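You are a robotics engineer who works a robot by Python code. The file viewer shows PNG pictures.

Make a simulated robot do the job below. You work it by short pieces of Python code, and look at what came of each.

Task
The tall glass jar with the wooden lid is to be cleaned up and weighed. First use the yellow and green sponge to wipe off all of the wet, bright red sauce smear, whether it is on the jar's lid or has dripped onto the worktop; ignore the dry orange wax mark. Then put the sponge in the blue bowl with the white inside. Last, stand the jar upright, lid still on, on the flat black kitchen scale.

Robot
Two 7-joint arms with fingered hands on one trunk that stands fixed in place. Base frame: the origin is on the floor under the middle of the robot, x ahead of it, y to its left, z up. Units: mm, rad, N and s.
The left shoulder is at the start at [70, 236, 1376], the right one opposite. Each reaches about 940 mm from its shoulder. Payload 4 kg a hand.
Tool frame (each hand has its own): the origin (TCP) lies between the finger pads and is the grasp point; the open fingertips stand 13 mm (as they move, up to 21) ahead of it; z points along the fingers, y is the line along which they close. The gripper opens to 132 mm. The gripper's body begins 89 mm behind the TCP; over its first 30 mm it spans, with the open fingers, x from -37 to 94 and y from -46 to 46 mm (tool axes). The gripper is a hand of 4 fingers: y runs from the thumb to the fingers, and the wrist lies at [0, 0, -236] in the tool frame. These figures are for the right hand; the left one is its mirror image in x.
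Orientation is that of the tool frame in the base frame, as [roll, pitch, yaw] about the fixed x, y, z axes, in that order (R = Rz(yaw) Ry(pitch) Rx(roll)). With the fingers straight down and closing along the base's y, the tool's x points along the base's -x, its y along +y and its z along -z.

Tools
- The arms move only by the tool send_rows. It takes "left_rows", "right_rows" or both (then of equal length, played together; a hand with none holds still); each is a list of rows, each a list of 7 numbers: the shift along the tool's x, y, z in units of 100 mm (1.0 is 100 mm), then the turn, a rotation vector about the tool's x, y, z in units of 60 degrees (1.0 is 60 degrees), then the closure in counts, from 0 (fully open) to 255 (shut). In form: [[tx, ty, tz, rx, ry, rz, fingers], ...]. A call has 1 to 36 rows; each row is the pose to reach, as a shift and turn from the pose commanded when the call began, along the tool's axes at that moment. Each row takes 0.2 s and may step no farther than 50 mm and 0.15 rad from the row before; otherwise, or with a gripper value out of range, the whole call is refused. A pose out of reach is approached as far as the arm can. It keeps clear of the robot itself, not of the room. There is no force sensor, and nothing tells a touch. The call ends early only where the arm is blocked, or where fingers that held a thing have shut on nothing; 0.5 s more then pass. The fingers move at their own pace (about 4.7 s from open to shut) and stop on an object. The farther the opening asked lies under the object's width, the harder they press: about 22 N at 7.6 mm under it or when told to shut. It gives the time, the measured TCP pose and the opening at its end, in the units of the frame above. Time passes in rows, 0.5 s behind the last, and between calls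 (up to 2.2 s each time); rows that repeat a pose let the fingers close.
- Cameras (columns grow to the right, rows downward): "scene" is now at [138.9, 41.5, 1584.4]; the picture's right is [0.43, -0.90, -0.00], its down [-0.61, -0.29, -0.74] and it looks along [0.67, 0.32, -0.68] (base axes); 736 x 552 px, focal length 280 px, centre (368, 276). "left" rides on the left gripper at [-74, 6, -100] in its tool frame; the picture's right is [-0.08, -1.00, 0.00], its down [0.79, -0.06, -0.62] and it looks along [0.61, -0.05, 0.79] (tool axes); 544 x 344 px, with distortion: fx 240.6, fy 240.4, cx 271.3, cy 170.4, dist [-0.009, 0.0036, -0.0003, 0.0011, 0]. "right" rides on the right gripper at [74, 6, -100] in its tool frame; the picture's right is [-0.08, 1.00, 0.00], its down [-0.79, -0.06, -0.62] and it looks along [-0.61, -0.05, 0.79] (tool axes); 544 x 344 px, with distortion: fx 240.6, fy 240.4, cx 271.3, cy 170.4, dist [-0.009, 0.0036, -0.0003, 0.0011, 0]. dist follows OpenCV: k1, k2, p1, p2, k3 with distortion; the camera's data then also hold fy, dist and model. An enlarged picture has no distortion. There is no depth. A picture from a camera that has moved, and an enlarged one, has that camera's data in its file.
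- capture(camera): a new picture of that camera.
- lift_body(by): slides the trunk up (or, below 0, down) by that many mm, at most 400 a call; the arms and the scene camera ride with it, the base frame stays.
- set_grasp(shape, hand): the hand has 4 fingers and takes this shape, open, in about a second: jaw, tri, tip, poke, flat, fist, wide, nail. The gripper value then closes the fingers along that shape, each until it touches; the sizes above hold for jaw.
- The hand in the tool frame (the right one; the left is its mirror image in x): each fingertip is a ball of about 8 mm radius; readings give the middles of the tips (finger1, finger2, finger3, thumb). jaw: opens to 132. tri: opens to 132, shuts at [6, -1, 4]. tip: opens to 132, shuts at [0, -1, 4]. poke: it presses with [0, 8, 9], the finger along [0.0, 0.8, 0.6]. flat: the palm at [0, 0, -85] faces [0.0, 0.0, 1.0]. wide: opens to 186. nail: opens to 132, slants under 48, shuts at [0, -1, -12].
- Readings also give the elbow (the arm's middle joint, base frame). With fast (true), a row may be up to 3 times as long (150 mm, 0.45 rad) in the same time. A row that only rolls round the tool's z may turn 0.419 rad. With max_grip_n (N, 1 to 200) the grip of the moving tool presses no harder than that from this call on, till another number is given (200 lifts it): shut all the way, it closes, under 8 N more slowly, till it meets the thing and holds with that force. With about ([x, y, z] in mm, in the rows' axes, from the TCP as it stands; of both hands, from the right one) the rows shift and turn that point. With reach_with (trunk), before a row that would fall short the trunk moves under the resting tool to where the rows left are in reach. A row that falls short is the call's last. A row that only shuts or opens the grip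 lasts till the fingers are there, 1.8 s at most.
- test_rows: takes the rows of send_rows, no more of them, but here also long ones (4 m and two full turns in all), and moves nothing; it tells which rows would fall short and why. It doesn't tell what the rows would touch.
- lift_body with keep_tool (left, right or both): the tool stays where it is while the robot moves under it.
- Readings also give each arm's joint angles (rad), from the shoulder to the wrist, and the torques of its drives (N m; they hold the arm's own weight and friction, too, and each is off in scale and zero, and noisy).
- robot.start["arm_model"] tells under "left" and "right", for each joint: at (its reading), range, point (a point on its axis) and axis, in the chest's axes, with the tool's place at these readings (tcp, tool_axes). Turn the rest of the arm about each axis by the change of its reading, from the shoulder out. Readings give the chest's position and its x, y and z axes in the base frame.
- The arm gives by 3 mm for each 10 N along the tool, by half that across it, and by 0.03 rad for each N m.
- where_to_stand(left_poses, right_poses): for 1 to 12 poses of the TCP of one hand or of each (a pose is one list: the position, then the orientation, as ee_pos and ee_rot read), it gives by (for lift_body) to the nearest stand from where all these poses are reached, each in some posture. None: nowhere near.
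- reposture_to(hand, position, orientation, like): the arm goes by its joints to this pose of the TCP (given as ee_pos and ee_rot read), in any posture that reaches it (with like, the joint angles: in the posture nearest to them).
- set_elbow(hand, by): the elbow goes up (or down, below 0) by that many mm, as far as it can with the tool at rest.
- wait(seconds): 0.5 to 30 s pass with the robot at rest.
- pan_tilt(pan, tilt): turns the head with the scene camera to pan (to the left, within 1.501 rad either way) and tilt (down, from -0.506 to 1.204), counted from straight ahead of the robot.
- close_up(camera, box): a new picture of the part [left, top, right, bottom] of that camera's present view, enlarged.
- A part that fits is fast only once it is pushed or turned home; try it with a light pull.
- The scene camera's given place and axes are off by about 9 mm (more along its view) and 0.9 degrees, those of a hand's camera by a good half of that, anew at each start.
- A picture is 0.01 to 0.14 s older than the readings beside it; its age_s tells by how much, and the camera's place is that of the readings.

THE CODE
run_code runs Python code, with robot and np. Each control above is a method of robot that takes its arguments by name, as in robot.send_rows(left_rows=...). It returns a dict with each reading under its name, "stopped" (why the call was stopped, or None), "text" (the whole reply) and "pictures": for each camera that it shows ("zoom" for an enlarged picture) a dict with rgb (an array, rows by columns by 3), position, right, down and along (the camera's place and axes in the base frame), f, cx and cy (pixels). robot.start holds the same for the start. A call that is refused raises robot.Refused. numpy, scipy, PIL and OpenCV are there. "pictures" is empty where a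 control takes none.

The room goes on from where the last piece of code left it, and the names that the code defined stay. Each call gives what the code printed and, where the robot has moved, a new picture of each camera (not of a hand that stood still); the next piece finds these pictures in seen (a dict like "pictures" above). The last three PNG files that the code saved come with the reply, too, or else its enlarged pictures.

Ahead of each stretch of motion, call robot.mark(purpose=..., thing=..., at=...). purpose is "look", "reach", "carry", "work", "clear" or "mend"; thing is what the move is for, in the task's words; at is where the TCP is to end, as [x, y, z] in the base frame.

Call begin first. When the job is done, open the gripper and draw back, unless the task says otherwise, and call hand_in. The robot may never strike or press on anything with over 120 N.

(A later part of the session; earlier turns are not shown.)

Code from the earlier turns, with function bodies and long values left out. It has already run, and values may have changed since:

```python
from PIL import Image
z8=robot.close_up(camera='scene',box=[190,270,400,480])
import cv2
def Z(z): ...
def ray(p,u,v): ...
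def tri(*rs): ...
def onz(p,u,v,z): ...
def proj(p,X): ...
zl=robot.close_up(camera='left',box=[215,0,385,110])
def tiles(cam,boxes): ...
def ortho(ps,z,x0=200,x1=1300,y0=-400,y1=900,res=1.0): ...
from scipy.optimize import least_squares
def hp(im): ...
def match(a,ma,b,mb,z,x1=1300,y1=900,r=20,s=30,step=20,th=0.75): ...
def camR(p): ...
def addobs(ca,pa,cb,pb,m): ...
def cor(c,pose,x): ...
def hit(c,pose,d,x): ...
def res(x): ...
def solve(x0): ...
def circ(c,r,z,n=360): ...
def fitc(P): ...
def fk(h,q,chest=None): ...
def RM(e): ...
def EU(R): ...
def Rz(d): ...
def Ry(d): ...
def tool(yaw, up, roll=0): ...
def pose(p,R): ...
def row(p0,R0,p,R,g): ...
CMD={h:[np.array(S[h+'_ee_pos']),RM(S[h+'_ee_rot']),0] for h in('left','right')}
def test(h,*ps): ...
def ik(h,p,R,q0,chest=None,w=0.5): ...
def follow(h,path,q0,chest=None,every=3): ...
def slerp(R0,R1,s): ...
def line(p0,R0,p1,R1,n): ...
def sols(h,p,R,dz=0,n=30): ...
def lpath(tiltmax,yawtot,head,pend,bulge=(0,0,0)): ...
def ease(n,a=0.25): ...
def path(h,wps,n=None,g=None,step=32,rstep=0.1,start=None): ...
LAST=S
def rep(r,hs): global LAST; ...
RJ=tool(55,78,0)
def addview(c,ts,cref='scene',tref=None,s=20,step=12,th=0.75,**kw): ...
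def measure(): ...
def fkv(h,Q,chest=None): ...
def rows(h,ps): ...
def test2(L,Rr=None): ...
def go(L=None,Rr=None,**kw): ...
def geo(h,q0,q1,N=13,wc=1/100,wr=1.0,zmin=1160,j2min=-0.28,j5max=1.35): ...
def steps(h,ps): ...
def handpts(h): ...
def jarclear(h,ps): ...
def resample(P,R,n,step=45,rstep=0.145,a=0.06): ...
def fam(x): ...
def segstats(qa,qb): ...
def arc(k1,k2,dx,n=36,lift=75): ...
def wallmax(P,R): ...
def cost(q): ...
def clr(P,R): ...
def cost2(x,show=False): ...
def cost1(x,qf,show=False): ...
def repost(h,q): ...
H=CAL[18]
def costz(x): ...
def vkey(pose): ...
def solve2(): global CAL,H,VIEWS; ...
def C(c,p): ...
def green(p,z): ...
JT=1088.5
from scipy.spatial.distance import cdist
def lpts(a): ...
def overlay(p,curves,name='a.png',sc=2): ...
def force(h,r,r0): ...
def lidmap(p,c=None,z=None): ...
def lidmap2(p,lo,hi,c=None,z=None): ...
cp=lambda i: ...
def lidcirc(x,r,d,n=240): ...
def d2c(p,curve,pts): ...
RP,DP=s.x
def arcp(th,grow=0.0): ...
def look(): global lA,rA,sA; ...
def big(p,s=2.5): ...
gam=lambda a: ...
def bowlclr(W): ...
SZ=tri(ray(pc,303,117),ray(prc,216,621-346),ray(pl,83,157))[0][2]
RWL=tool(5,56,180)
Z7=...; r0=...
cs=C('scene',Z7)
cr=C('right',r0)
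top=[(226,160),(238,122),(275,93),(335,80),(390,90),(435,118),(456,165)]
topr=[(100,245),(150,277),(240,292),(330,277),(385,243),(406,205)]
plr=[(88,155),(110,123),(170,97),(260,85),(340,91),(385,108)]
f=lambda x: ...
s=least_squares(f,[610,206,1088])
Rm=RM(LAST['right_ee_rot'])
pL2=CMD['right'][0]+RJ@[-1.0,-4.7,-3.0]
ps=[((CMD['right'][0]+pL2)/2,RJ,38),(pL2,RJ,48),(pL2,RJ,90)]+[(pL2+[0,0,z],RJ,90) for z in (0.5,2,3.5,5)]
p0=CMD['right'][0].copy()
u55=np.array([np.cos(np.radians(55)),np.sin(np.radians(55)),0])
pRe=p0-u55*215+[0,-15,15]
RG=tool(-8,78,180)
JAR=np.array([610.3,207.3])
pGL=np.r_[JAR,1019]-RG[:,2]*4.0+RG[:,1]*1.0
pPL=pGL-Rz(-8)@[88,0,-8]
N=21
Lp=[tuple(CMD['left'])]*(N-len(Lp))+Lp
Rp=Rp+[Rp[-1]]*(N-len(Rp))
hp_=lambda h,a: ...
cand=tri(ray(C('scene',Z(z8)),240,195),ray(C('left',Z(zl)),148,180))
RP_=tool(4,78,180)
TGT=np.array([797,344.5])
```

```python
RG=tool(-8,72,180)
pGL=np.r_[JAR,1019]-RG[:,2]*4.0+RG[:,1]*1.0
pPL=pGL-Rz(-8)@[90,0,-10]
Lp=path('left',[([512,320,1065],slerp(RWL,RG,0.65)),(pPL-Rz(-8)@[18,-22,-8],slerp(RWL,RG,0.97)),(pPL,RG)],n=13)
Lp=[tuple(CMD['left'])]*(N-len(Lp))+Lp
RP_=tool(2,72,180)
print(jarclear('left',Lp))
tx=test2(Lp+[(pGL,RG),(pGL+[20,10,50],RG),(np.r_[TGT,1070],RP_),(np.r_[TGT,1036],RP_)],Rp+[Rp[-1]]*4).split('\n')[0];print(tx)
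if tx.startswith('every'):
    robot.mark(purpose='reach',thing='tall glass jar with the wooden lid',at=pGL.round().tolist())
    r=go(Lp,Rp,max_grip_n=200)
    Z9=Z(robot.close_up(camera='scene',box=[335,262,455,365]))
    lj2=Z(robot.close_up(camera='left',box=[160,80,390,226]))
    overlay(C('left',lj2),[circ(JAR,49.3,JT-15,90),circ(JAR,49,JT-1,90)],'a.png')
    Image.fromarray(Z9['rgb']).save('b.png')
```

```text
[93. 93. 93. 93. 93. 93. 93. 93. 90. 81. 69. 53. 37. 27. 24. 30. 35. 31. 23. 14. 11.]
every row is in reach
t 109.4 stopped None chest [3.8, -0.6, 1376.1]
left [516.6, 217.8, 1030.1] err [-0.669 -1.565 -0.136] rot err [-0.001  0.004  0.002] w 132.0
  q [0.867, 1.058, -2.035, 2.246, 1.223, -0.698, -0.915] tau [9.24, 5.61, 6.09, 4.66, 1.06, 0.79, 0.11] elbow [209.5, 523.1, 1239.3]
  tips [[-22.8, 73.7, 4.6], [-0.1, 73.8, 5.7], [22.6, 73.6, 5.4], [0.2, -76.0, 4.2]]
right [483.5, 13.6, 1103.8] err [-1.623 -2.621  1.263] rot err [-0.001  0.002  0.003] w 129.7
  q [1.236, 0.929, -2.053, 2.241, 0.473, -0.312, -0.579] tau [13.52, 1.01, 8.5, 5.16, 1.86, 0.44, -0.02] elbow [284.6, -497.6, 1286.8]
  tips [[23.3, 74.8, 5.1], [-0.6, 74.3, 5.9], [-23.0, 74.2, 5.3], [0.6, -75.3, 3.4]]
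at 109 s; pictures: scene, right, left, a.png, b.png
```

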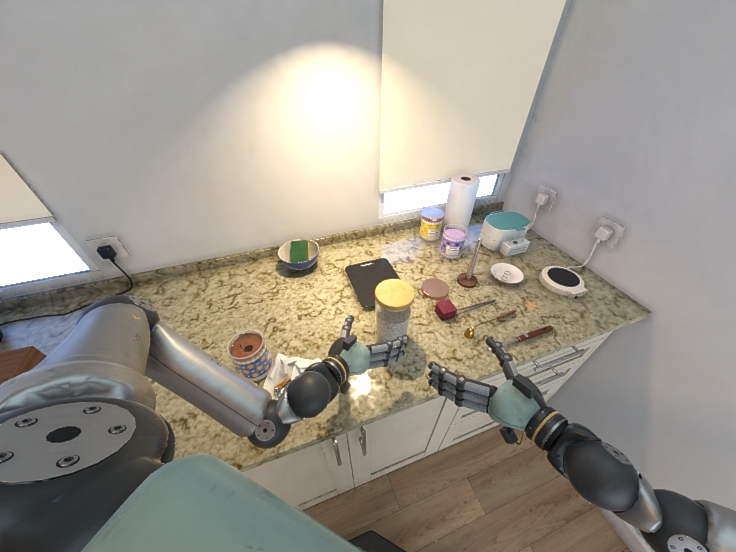

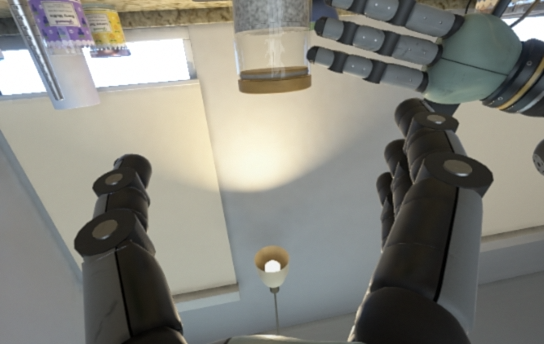

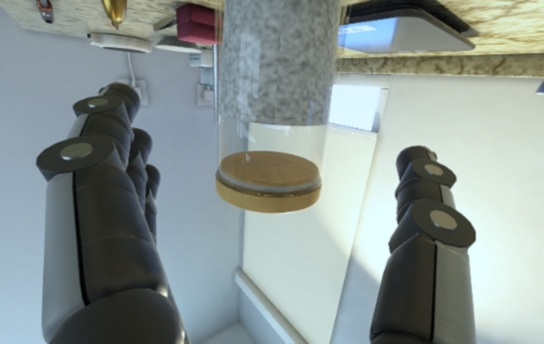

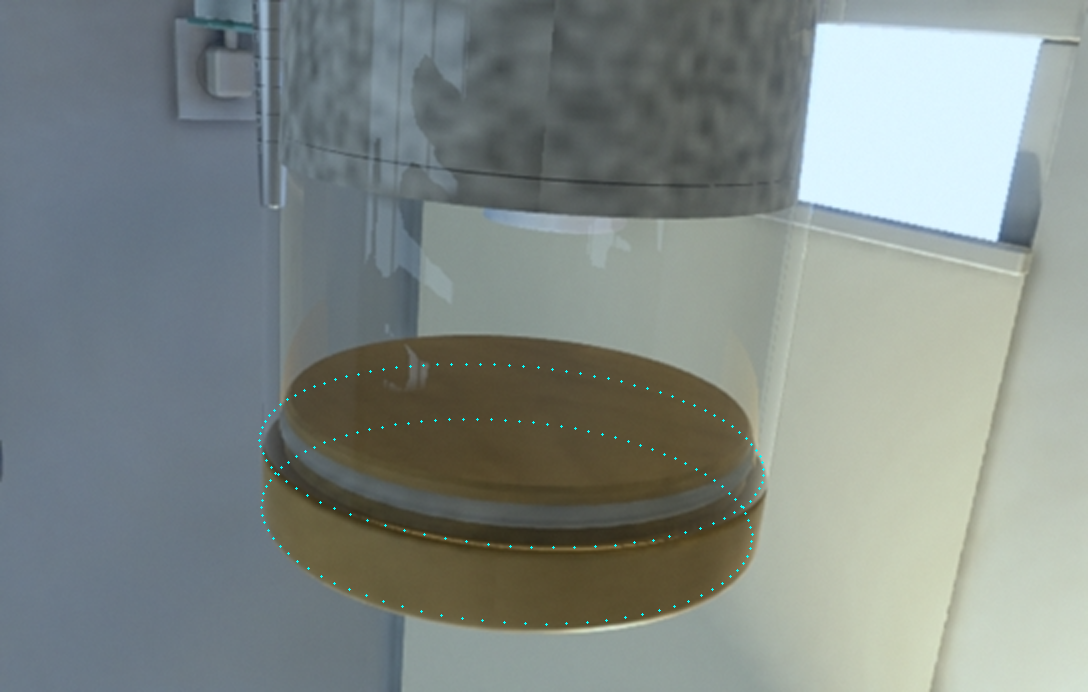

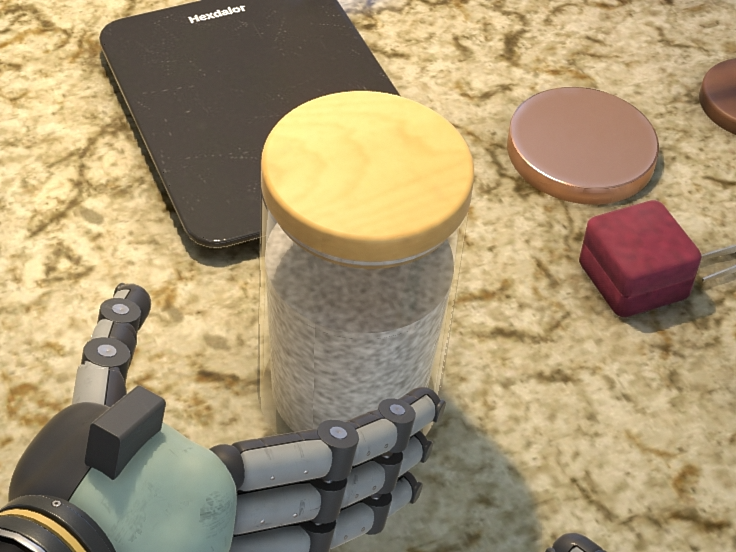

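```python
pGc=pGL+RG[:,1]*1.3+[0.8,1.4,0]
ps=path('left',[(pGc,RG)],n=7);ps=[(a[0],a[1],g) for a,g in zip(ps,[0,0,0,0,8,16,26])]+[(pGc,RG,100)]
r=go(ps,max_grip_n=200);GR=r
lg0=Z(robot.close_up(camera='left',box=[110,130,440,338]))
Z10=Z(robot.close_up(camera='scene',box=[335,262,455,365]))
```

```text
t 112.7 stopped None chest [4.2, -1.0, 1376.1]
left [606.5, 206.1, 1018.9] err [-0.513 -0.852 -1.336] rot err [-0.001  0.004  0.003] w 90.3
  q [1.004, 0.97, -1.951, 2.014, 0.876, -0.777, -0.571] tau [12.93, 4.74, 7.84, 3.23, 1.59, 0.56, 0.09] elbow [249.1, 506.3, 1249.4]
  tips [[-22.9, 53.4, 4.5], [-0.2, 51.2, 5.1], [22.5, 50.6, 5.2], [0.2, -58.4, 3.7]]
at 113 s; pictures: scene, left, 338_zoom.png, 339_zoom.png
```

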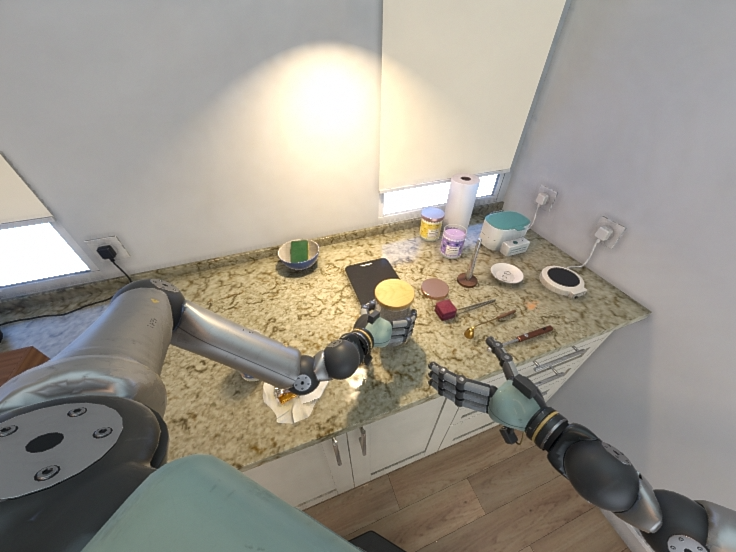

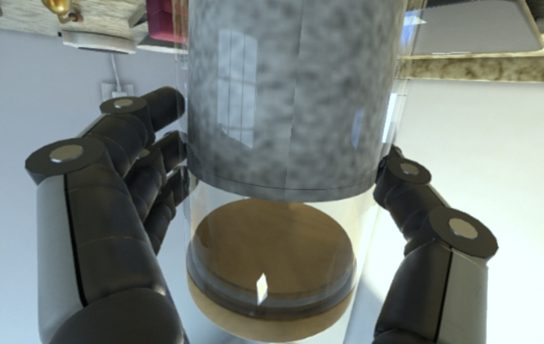

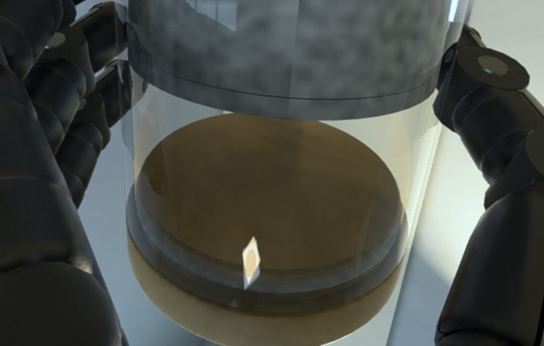

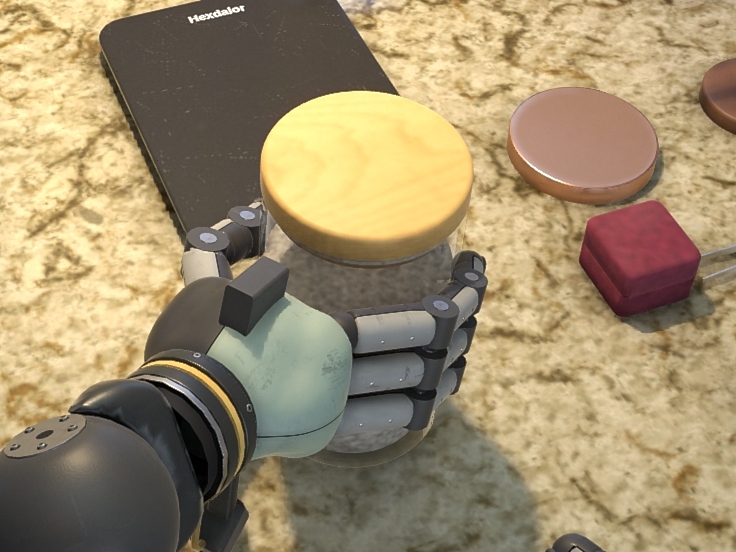

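```python
jar_t=RM(GR['left_ee_rot']).T@(np.r_[JAR,H]-GR['left_ee_pos'])
pPl=np.r_[TGT,SZ]-RP_@jar_t;print(jar_t,pPl)
robot.mark(purpose='carry',thing='tall glass jar with the wooden lid',at=pPl.round().tolist())
r=go(path('left',[(pGc+[3,2,28],RG),(pGc+[14,10,50],RG)],n=6));print(force('left',r,GR))
lg1=Z(robot.close_up(camera='left',box=[110,130,440,338]))
rg=Z(robot.close_up(camera='right',box=[170,0,400,145]))
Image.fromarray(np.vstack([np.hstack([lg0['rgb'],lg1['rgb']]),np.hstack([rg['rgb'],rg['rgb']*0])])).save('a.png')
```

```text
[-102.466   -1.862   37.497] [ 793.07  342.5  1036.96]
t 114.9 stopped None chest [4.9, 1.5, 1375.3]
left [621.4, 214.9, 1069.5] err [ 0.387 -2.052 -0.736] rot err [-0.001  0.005  0.005] w 89.9
  q [1.122, 1.061, -1.906, 2.11, 0.684, -0.833, -0.466] tau [18.93, 2.61, 14.3, 4.54, 3.88, 1.69, 0.09] elbow [243.2, 520.7, 1277.2]
  tips [[-22.9, 53.4, 4.5], [-0.2, 51.2, 5.1], [22.7, 51.0, 5.6], [0.2, -58.4, 3.7]]
[ -3.455   1.206 -10.504]
at 115 s; pictures: scene, left, a.png
```

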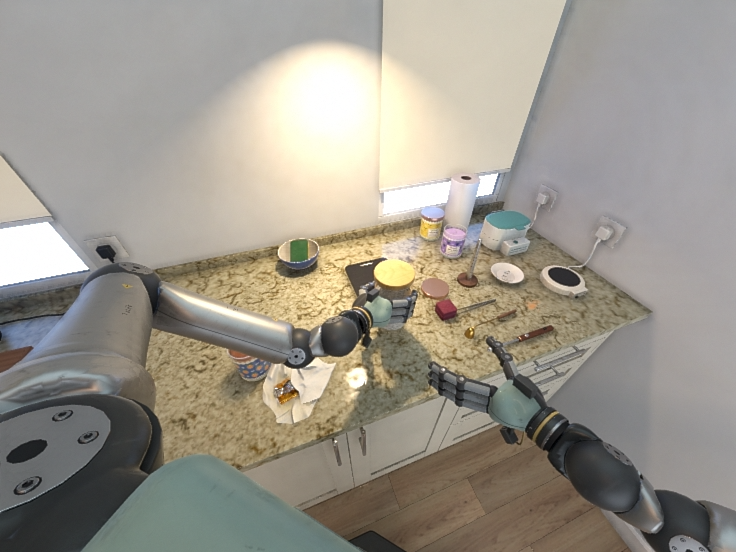

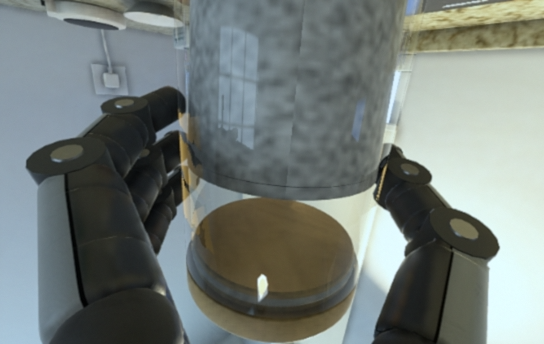

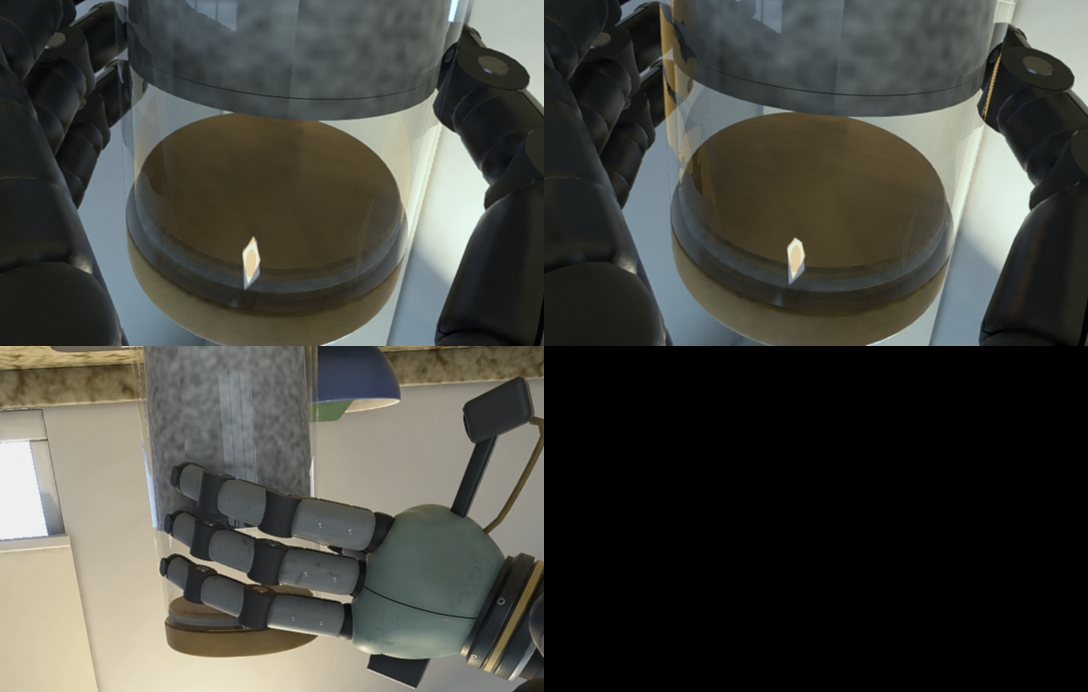

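```python
AIR=LAST
pE=pPl+[0,0.5,-0.8]
ps=path('left',[((CMD['left'][0]+pE)/2+[0,0,28],slerp(RG,RP_,0.55)),(pE+[-8,-6,32],RP_),(pE+[0,0,14],RP_)],n=13)+[(pE+[0,0,z],RP_) for z in (9.5,5.5,2.5,0.8,0)]
tx=test2(ps).split('\n')[0];print(tx,steps('left',ps),[round(a[0][2]) for a in ps])
if tx.startswith('every'):
    r=go(ps)
    Z11=Z(robot.close_up(camera='scene',box=[325,215,435,325]))
    lg2=Z(robot.close_up(camera='left',box=[110,130,440,338]))
    rg=Z(robot.close_up(camera='right',box=[160,0,330,108]))
```

```text
every row is in reach (np.float64(26.2), 0.024) [1071, 1071, 1073, 1075, 1077, 1080, 1084, 1086, 1084, 1075, 1063, 1053, 1050, 1046, 1042, 1039, 1037, 1036]
t 118.9 stopped None chest [6.6, 1.1, 1374.5]
left [793.1, 343.0, 1037.9] err [0.03 0.   1.74] rot err [-0.002  0.004 -0.001] w 89.7
  q [1.168, 0.908, -1.749, 1.452, 0.271, -0.576, -0.019] tau [22.18, 2.67, 13.51, 1.73, 3.64, 0.32, 0.08] elbow [289.0, 492.1, 1276.5]
  tips [[-23.0, 51.6, 4.7], [-0.2, 51.2, 5.1], [22.7, 51.0, 5.6], [0.0, -58.8, 3.5]]
at 119 s; pictures: scene, left, 347_zoom.png, 348_zoom.png, 349_zoom.png
```

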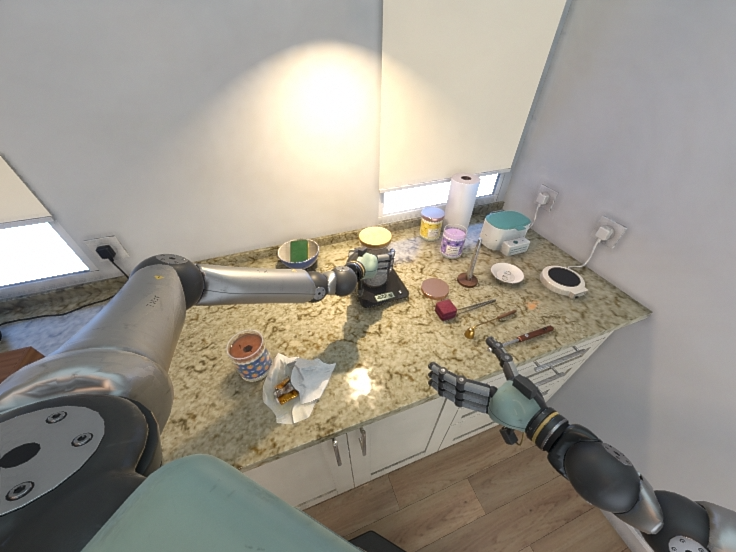

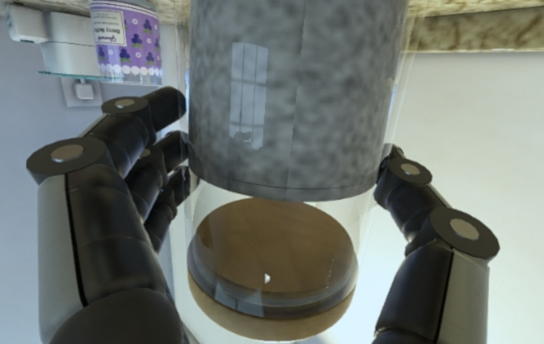

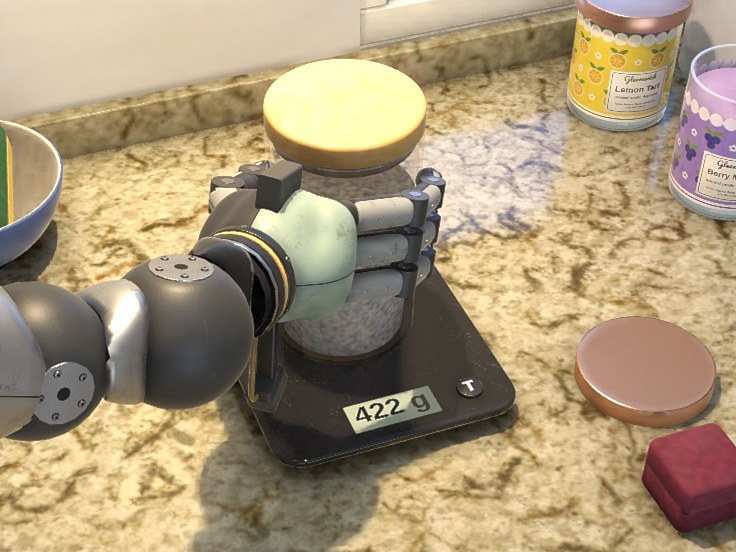

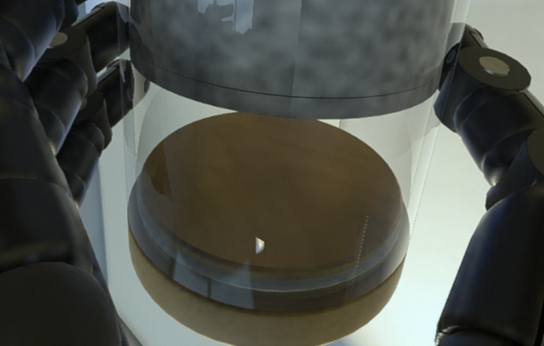

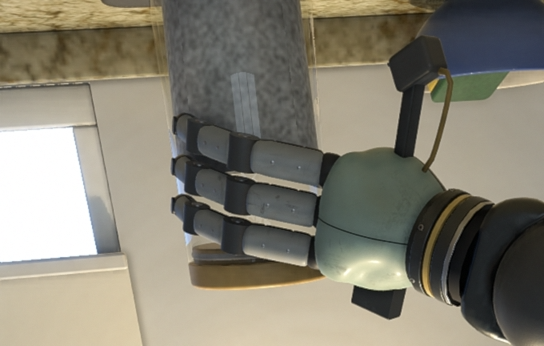

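```python
pE2=pE-[0,0,1.2];pEnd=pE2+Rz(2)@[-205,0,75]
robot.mark(purpose='clear',thing='tall glass jar with the wooden lid',at=pEnd.round().tolist())
ps=[(pE2,RP_,95),(pE2,RP_,0)]+path('left',[(pE2+Rz(2)@[-85,0,18],RP_),(pEnd,RP_)],start=[pE2,RP_,0],n=11)
tx=test2(ps).split('\n')[0];print(tx)
if tx.startswith('every'):
    r=go(ps)
    Z12=Z(robot.close_up(camera='scene',box=[268,205,428,325]))
    Z13=Z(robot.close_up(camera='scene',box=[215,280,475,430]))
    lg3=Z(robot.close_up(camera='left',box=[170,0,400,145]))
```

```text
every row is in reach
t 123.3 stopped None chest [2.6, 0.3, 1377.6]
left [589.8, 334.7, 1111.0] err [ 1.606 -1.145  1.04 ] rot err [-0.002  0.004 -0.002] w 131.5
  q [1.1, 1.375, -1.831, 2.241, 0.618, -0.813, -0.396] tau [8.51, 4.77, 8.3, 3.06, 1.68, 0.58, 0.04] elbow [152.3, 570.8, 1326.5]
  tips [[-23.1, 73.6, 4.6], [-0.2, 73.9, 4.3], [23.3, 74.1, 4.6], [-0.5, -74.7, 2.6]]
at 123 s; pictures: scene, left, 353_zoom.png, 354_zoom.png, 355_zoom.png
```

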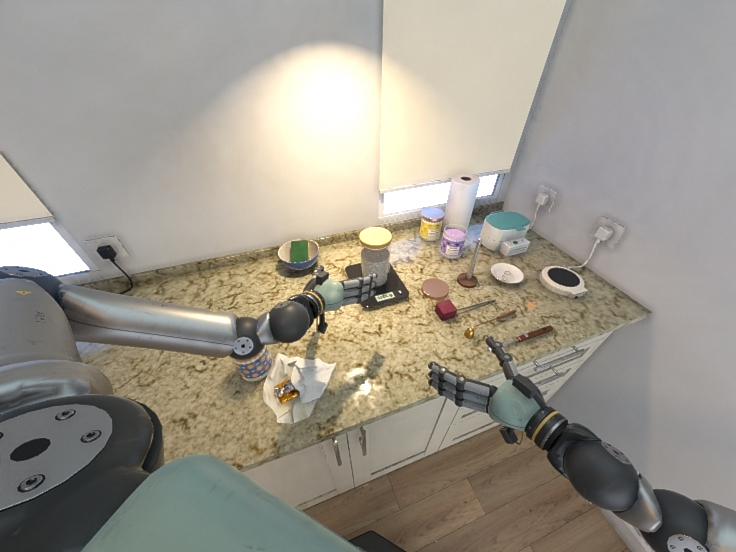

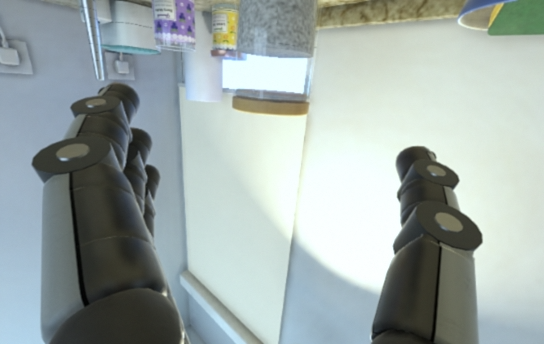

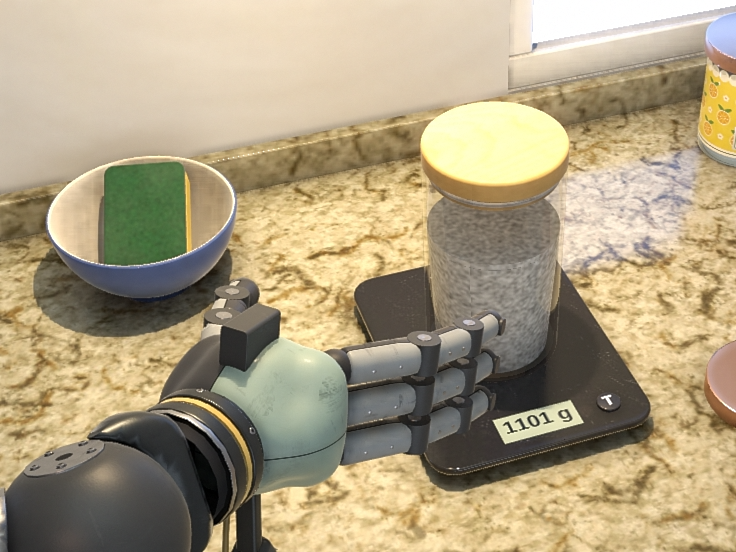

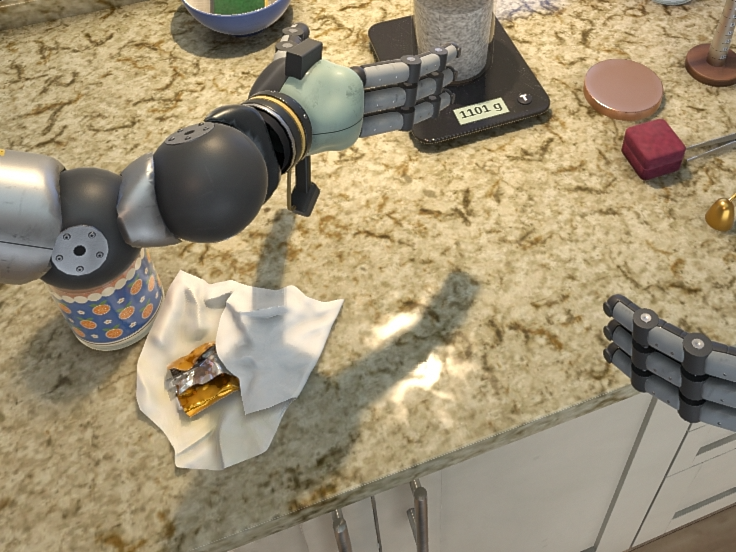

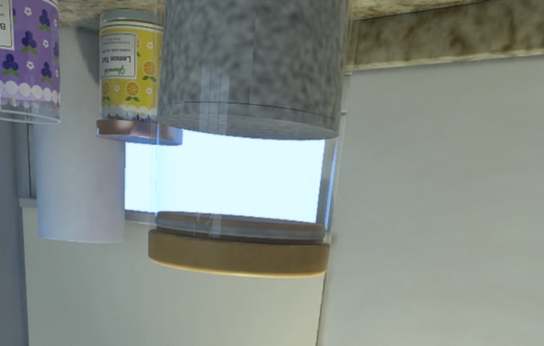

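```python
a=robot.close_up(camera='scene',box=[345,300,445,375])
b=robot.close_up(camera='scene',box=[345,218,405,263])
hsv=cv2.cvtColor(np.ascontiguousarray(Z(a)['rgb']),cv2.COLOR_RGB2HSV)
m=((hsv[...,0]<7)|(hsv[...,0]>176))&(hsv[...,1]>120)&(hsv[...,2]>120);print('red px',m.sum(),np.argwhere(m)[:3])
```

```text
red px 3902 [[  3 734]
 [  3 735]
 [  4 731]]
at 123 s; pictures: 357_zoom.png, 358_zoom.png
```

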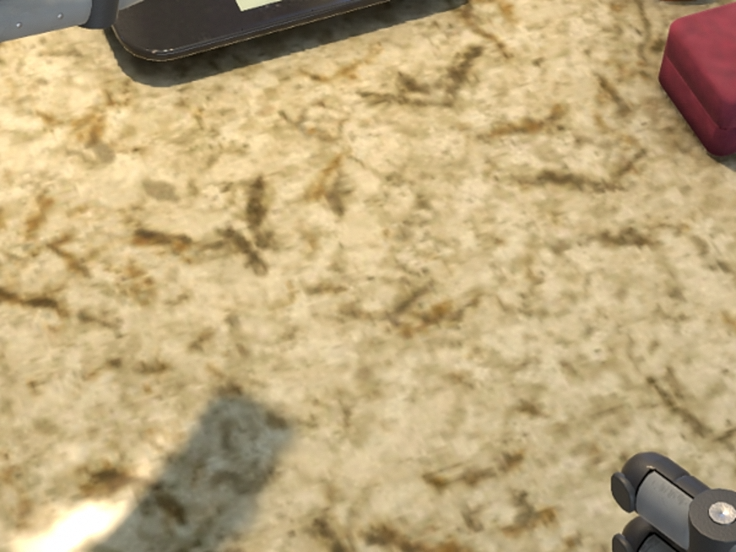

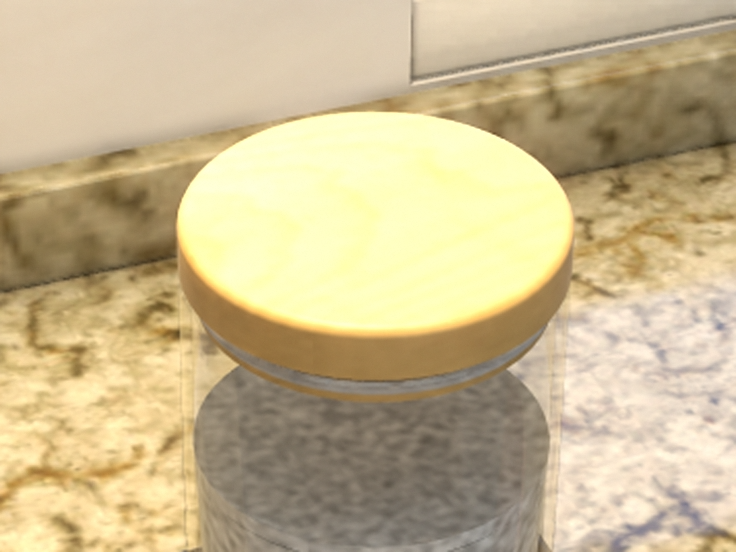

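Request:
hand_in()

```text
Handed in.
```

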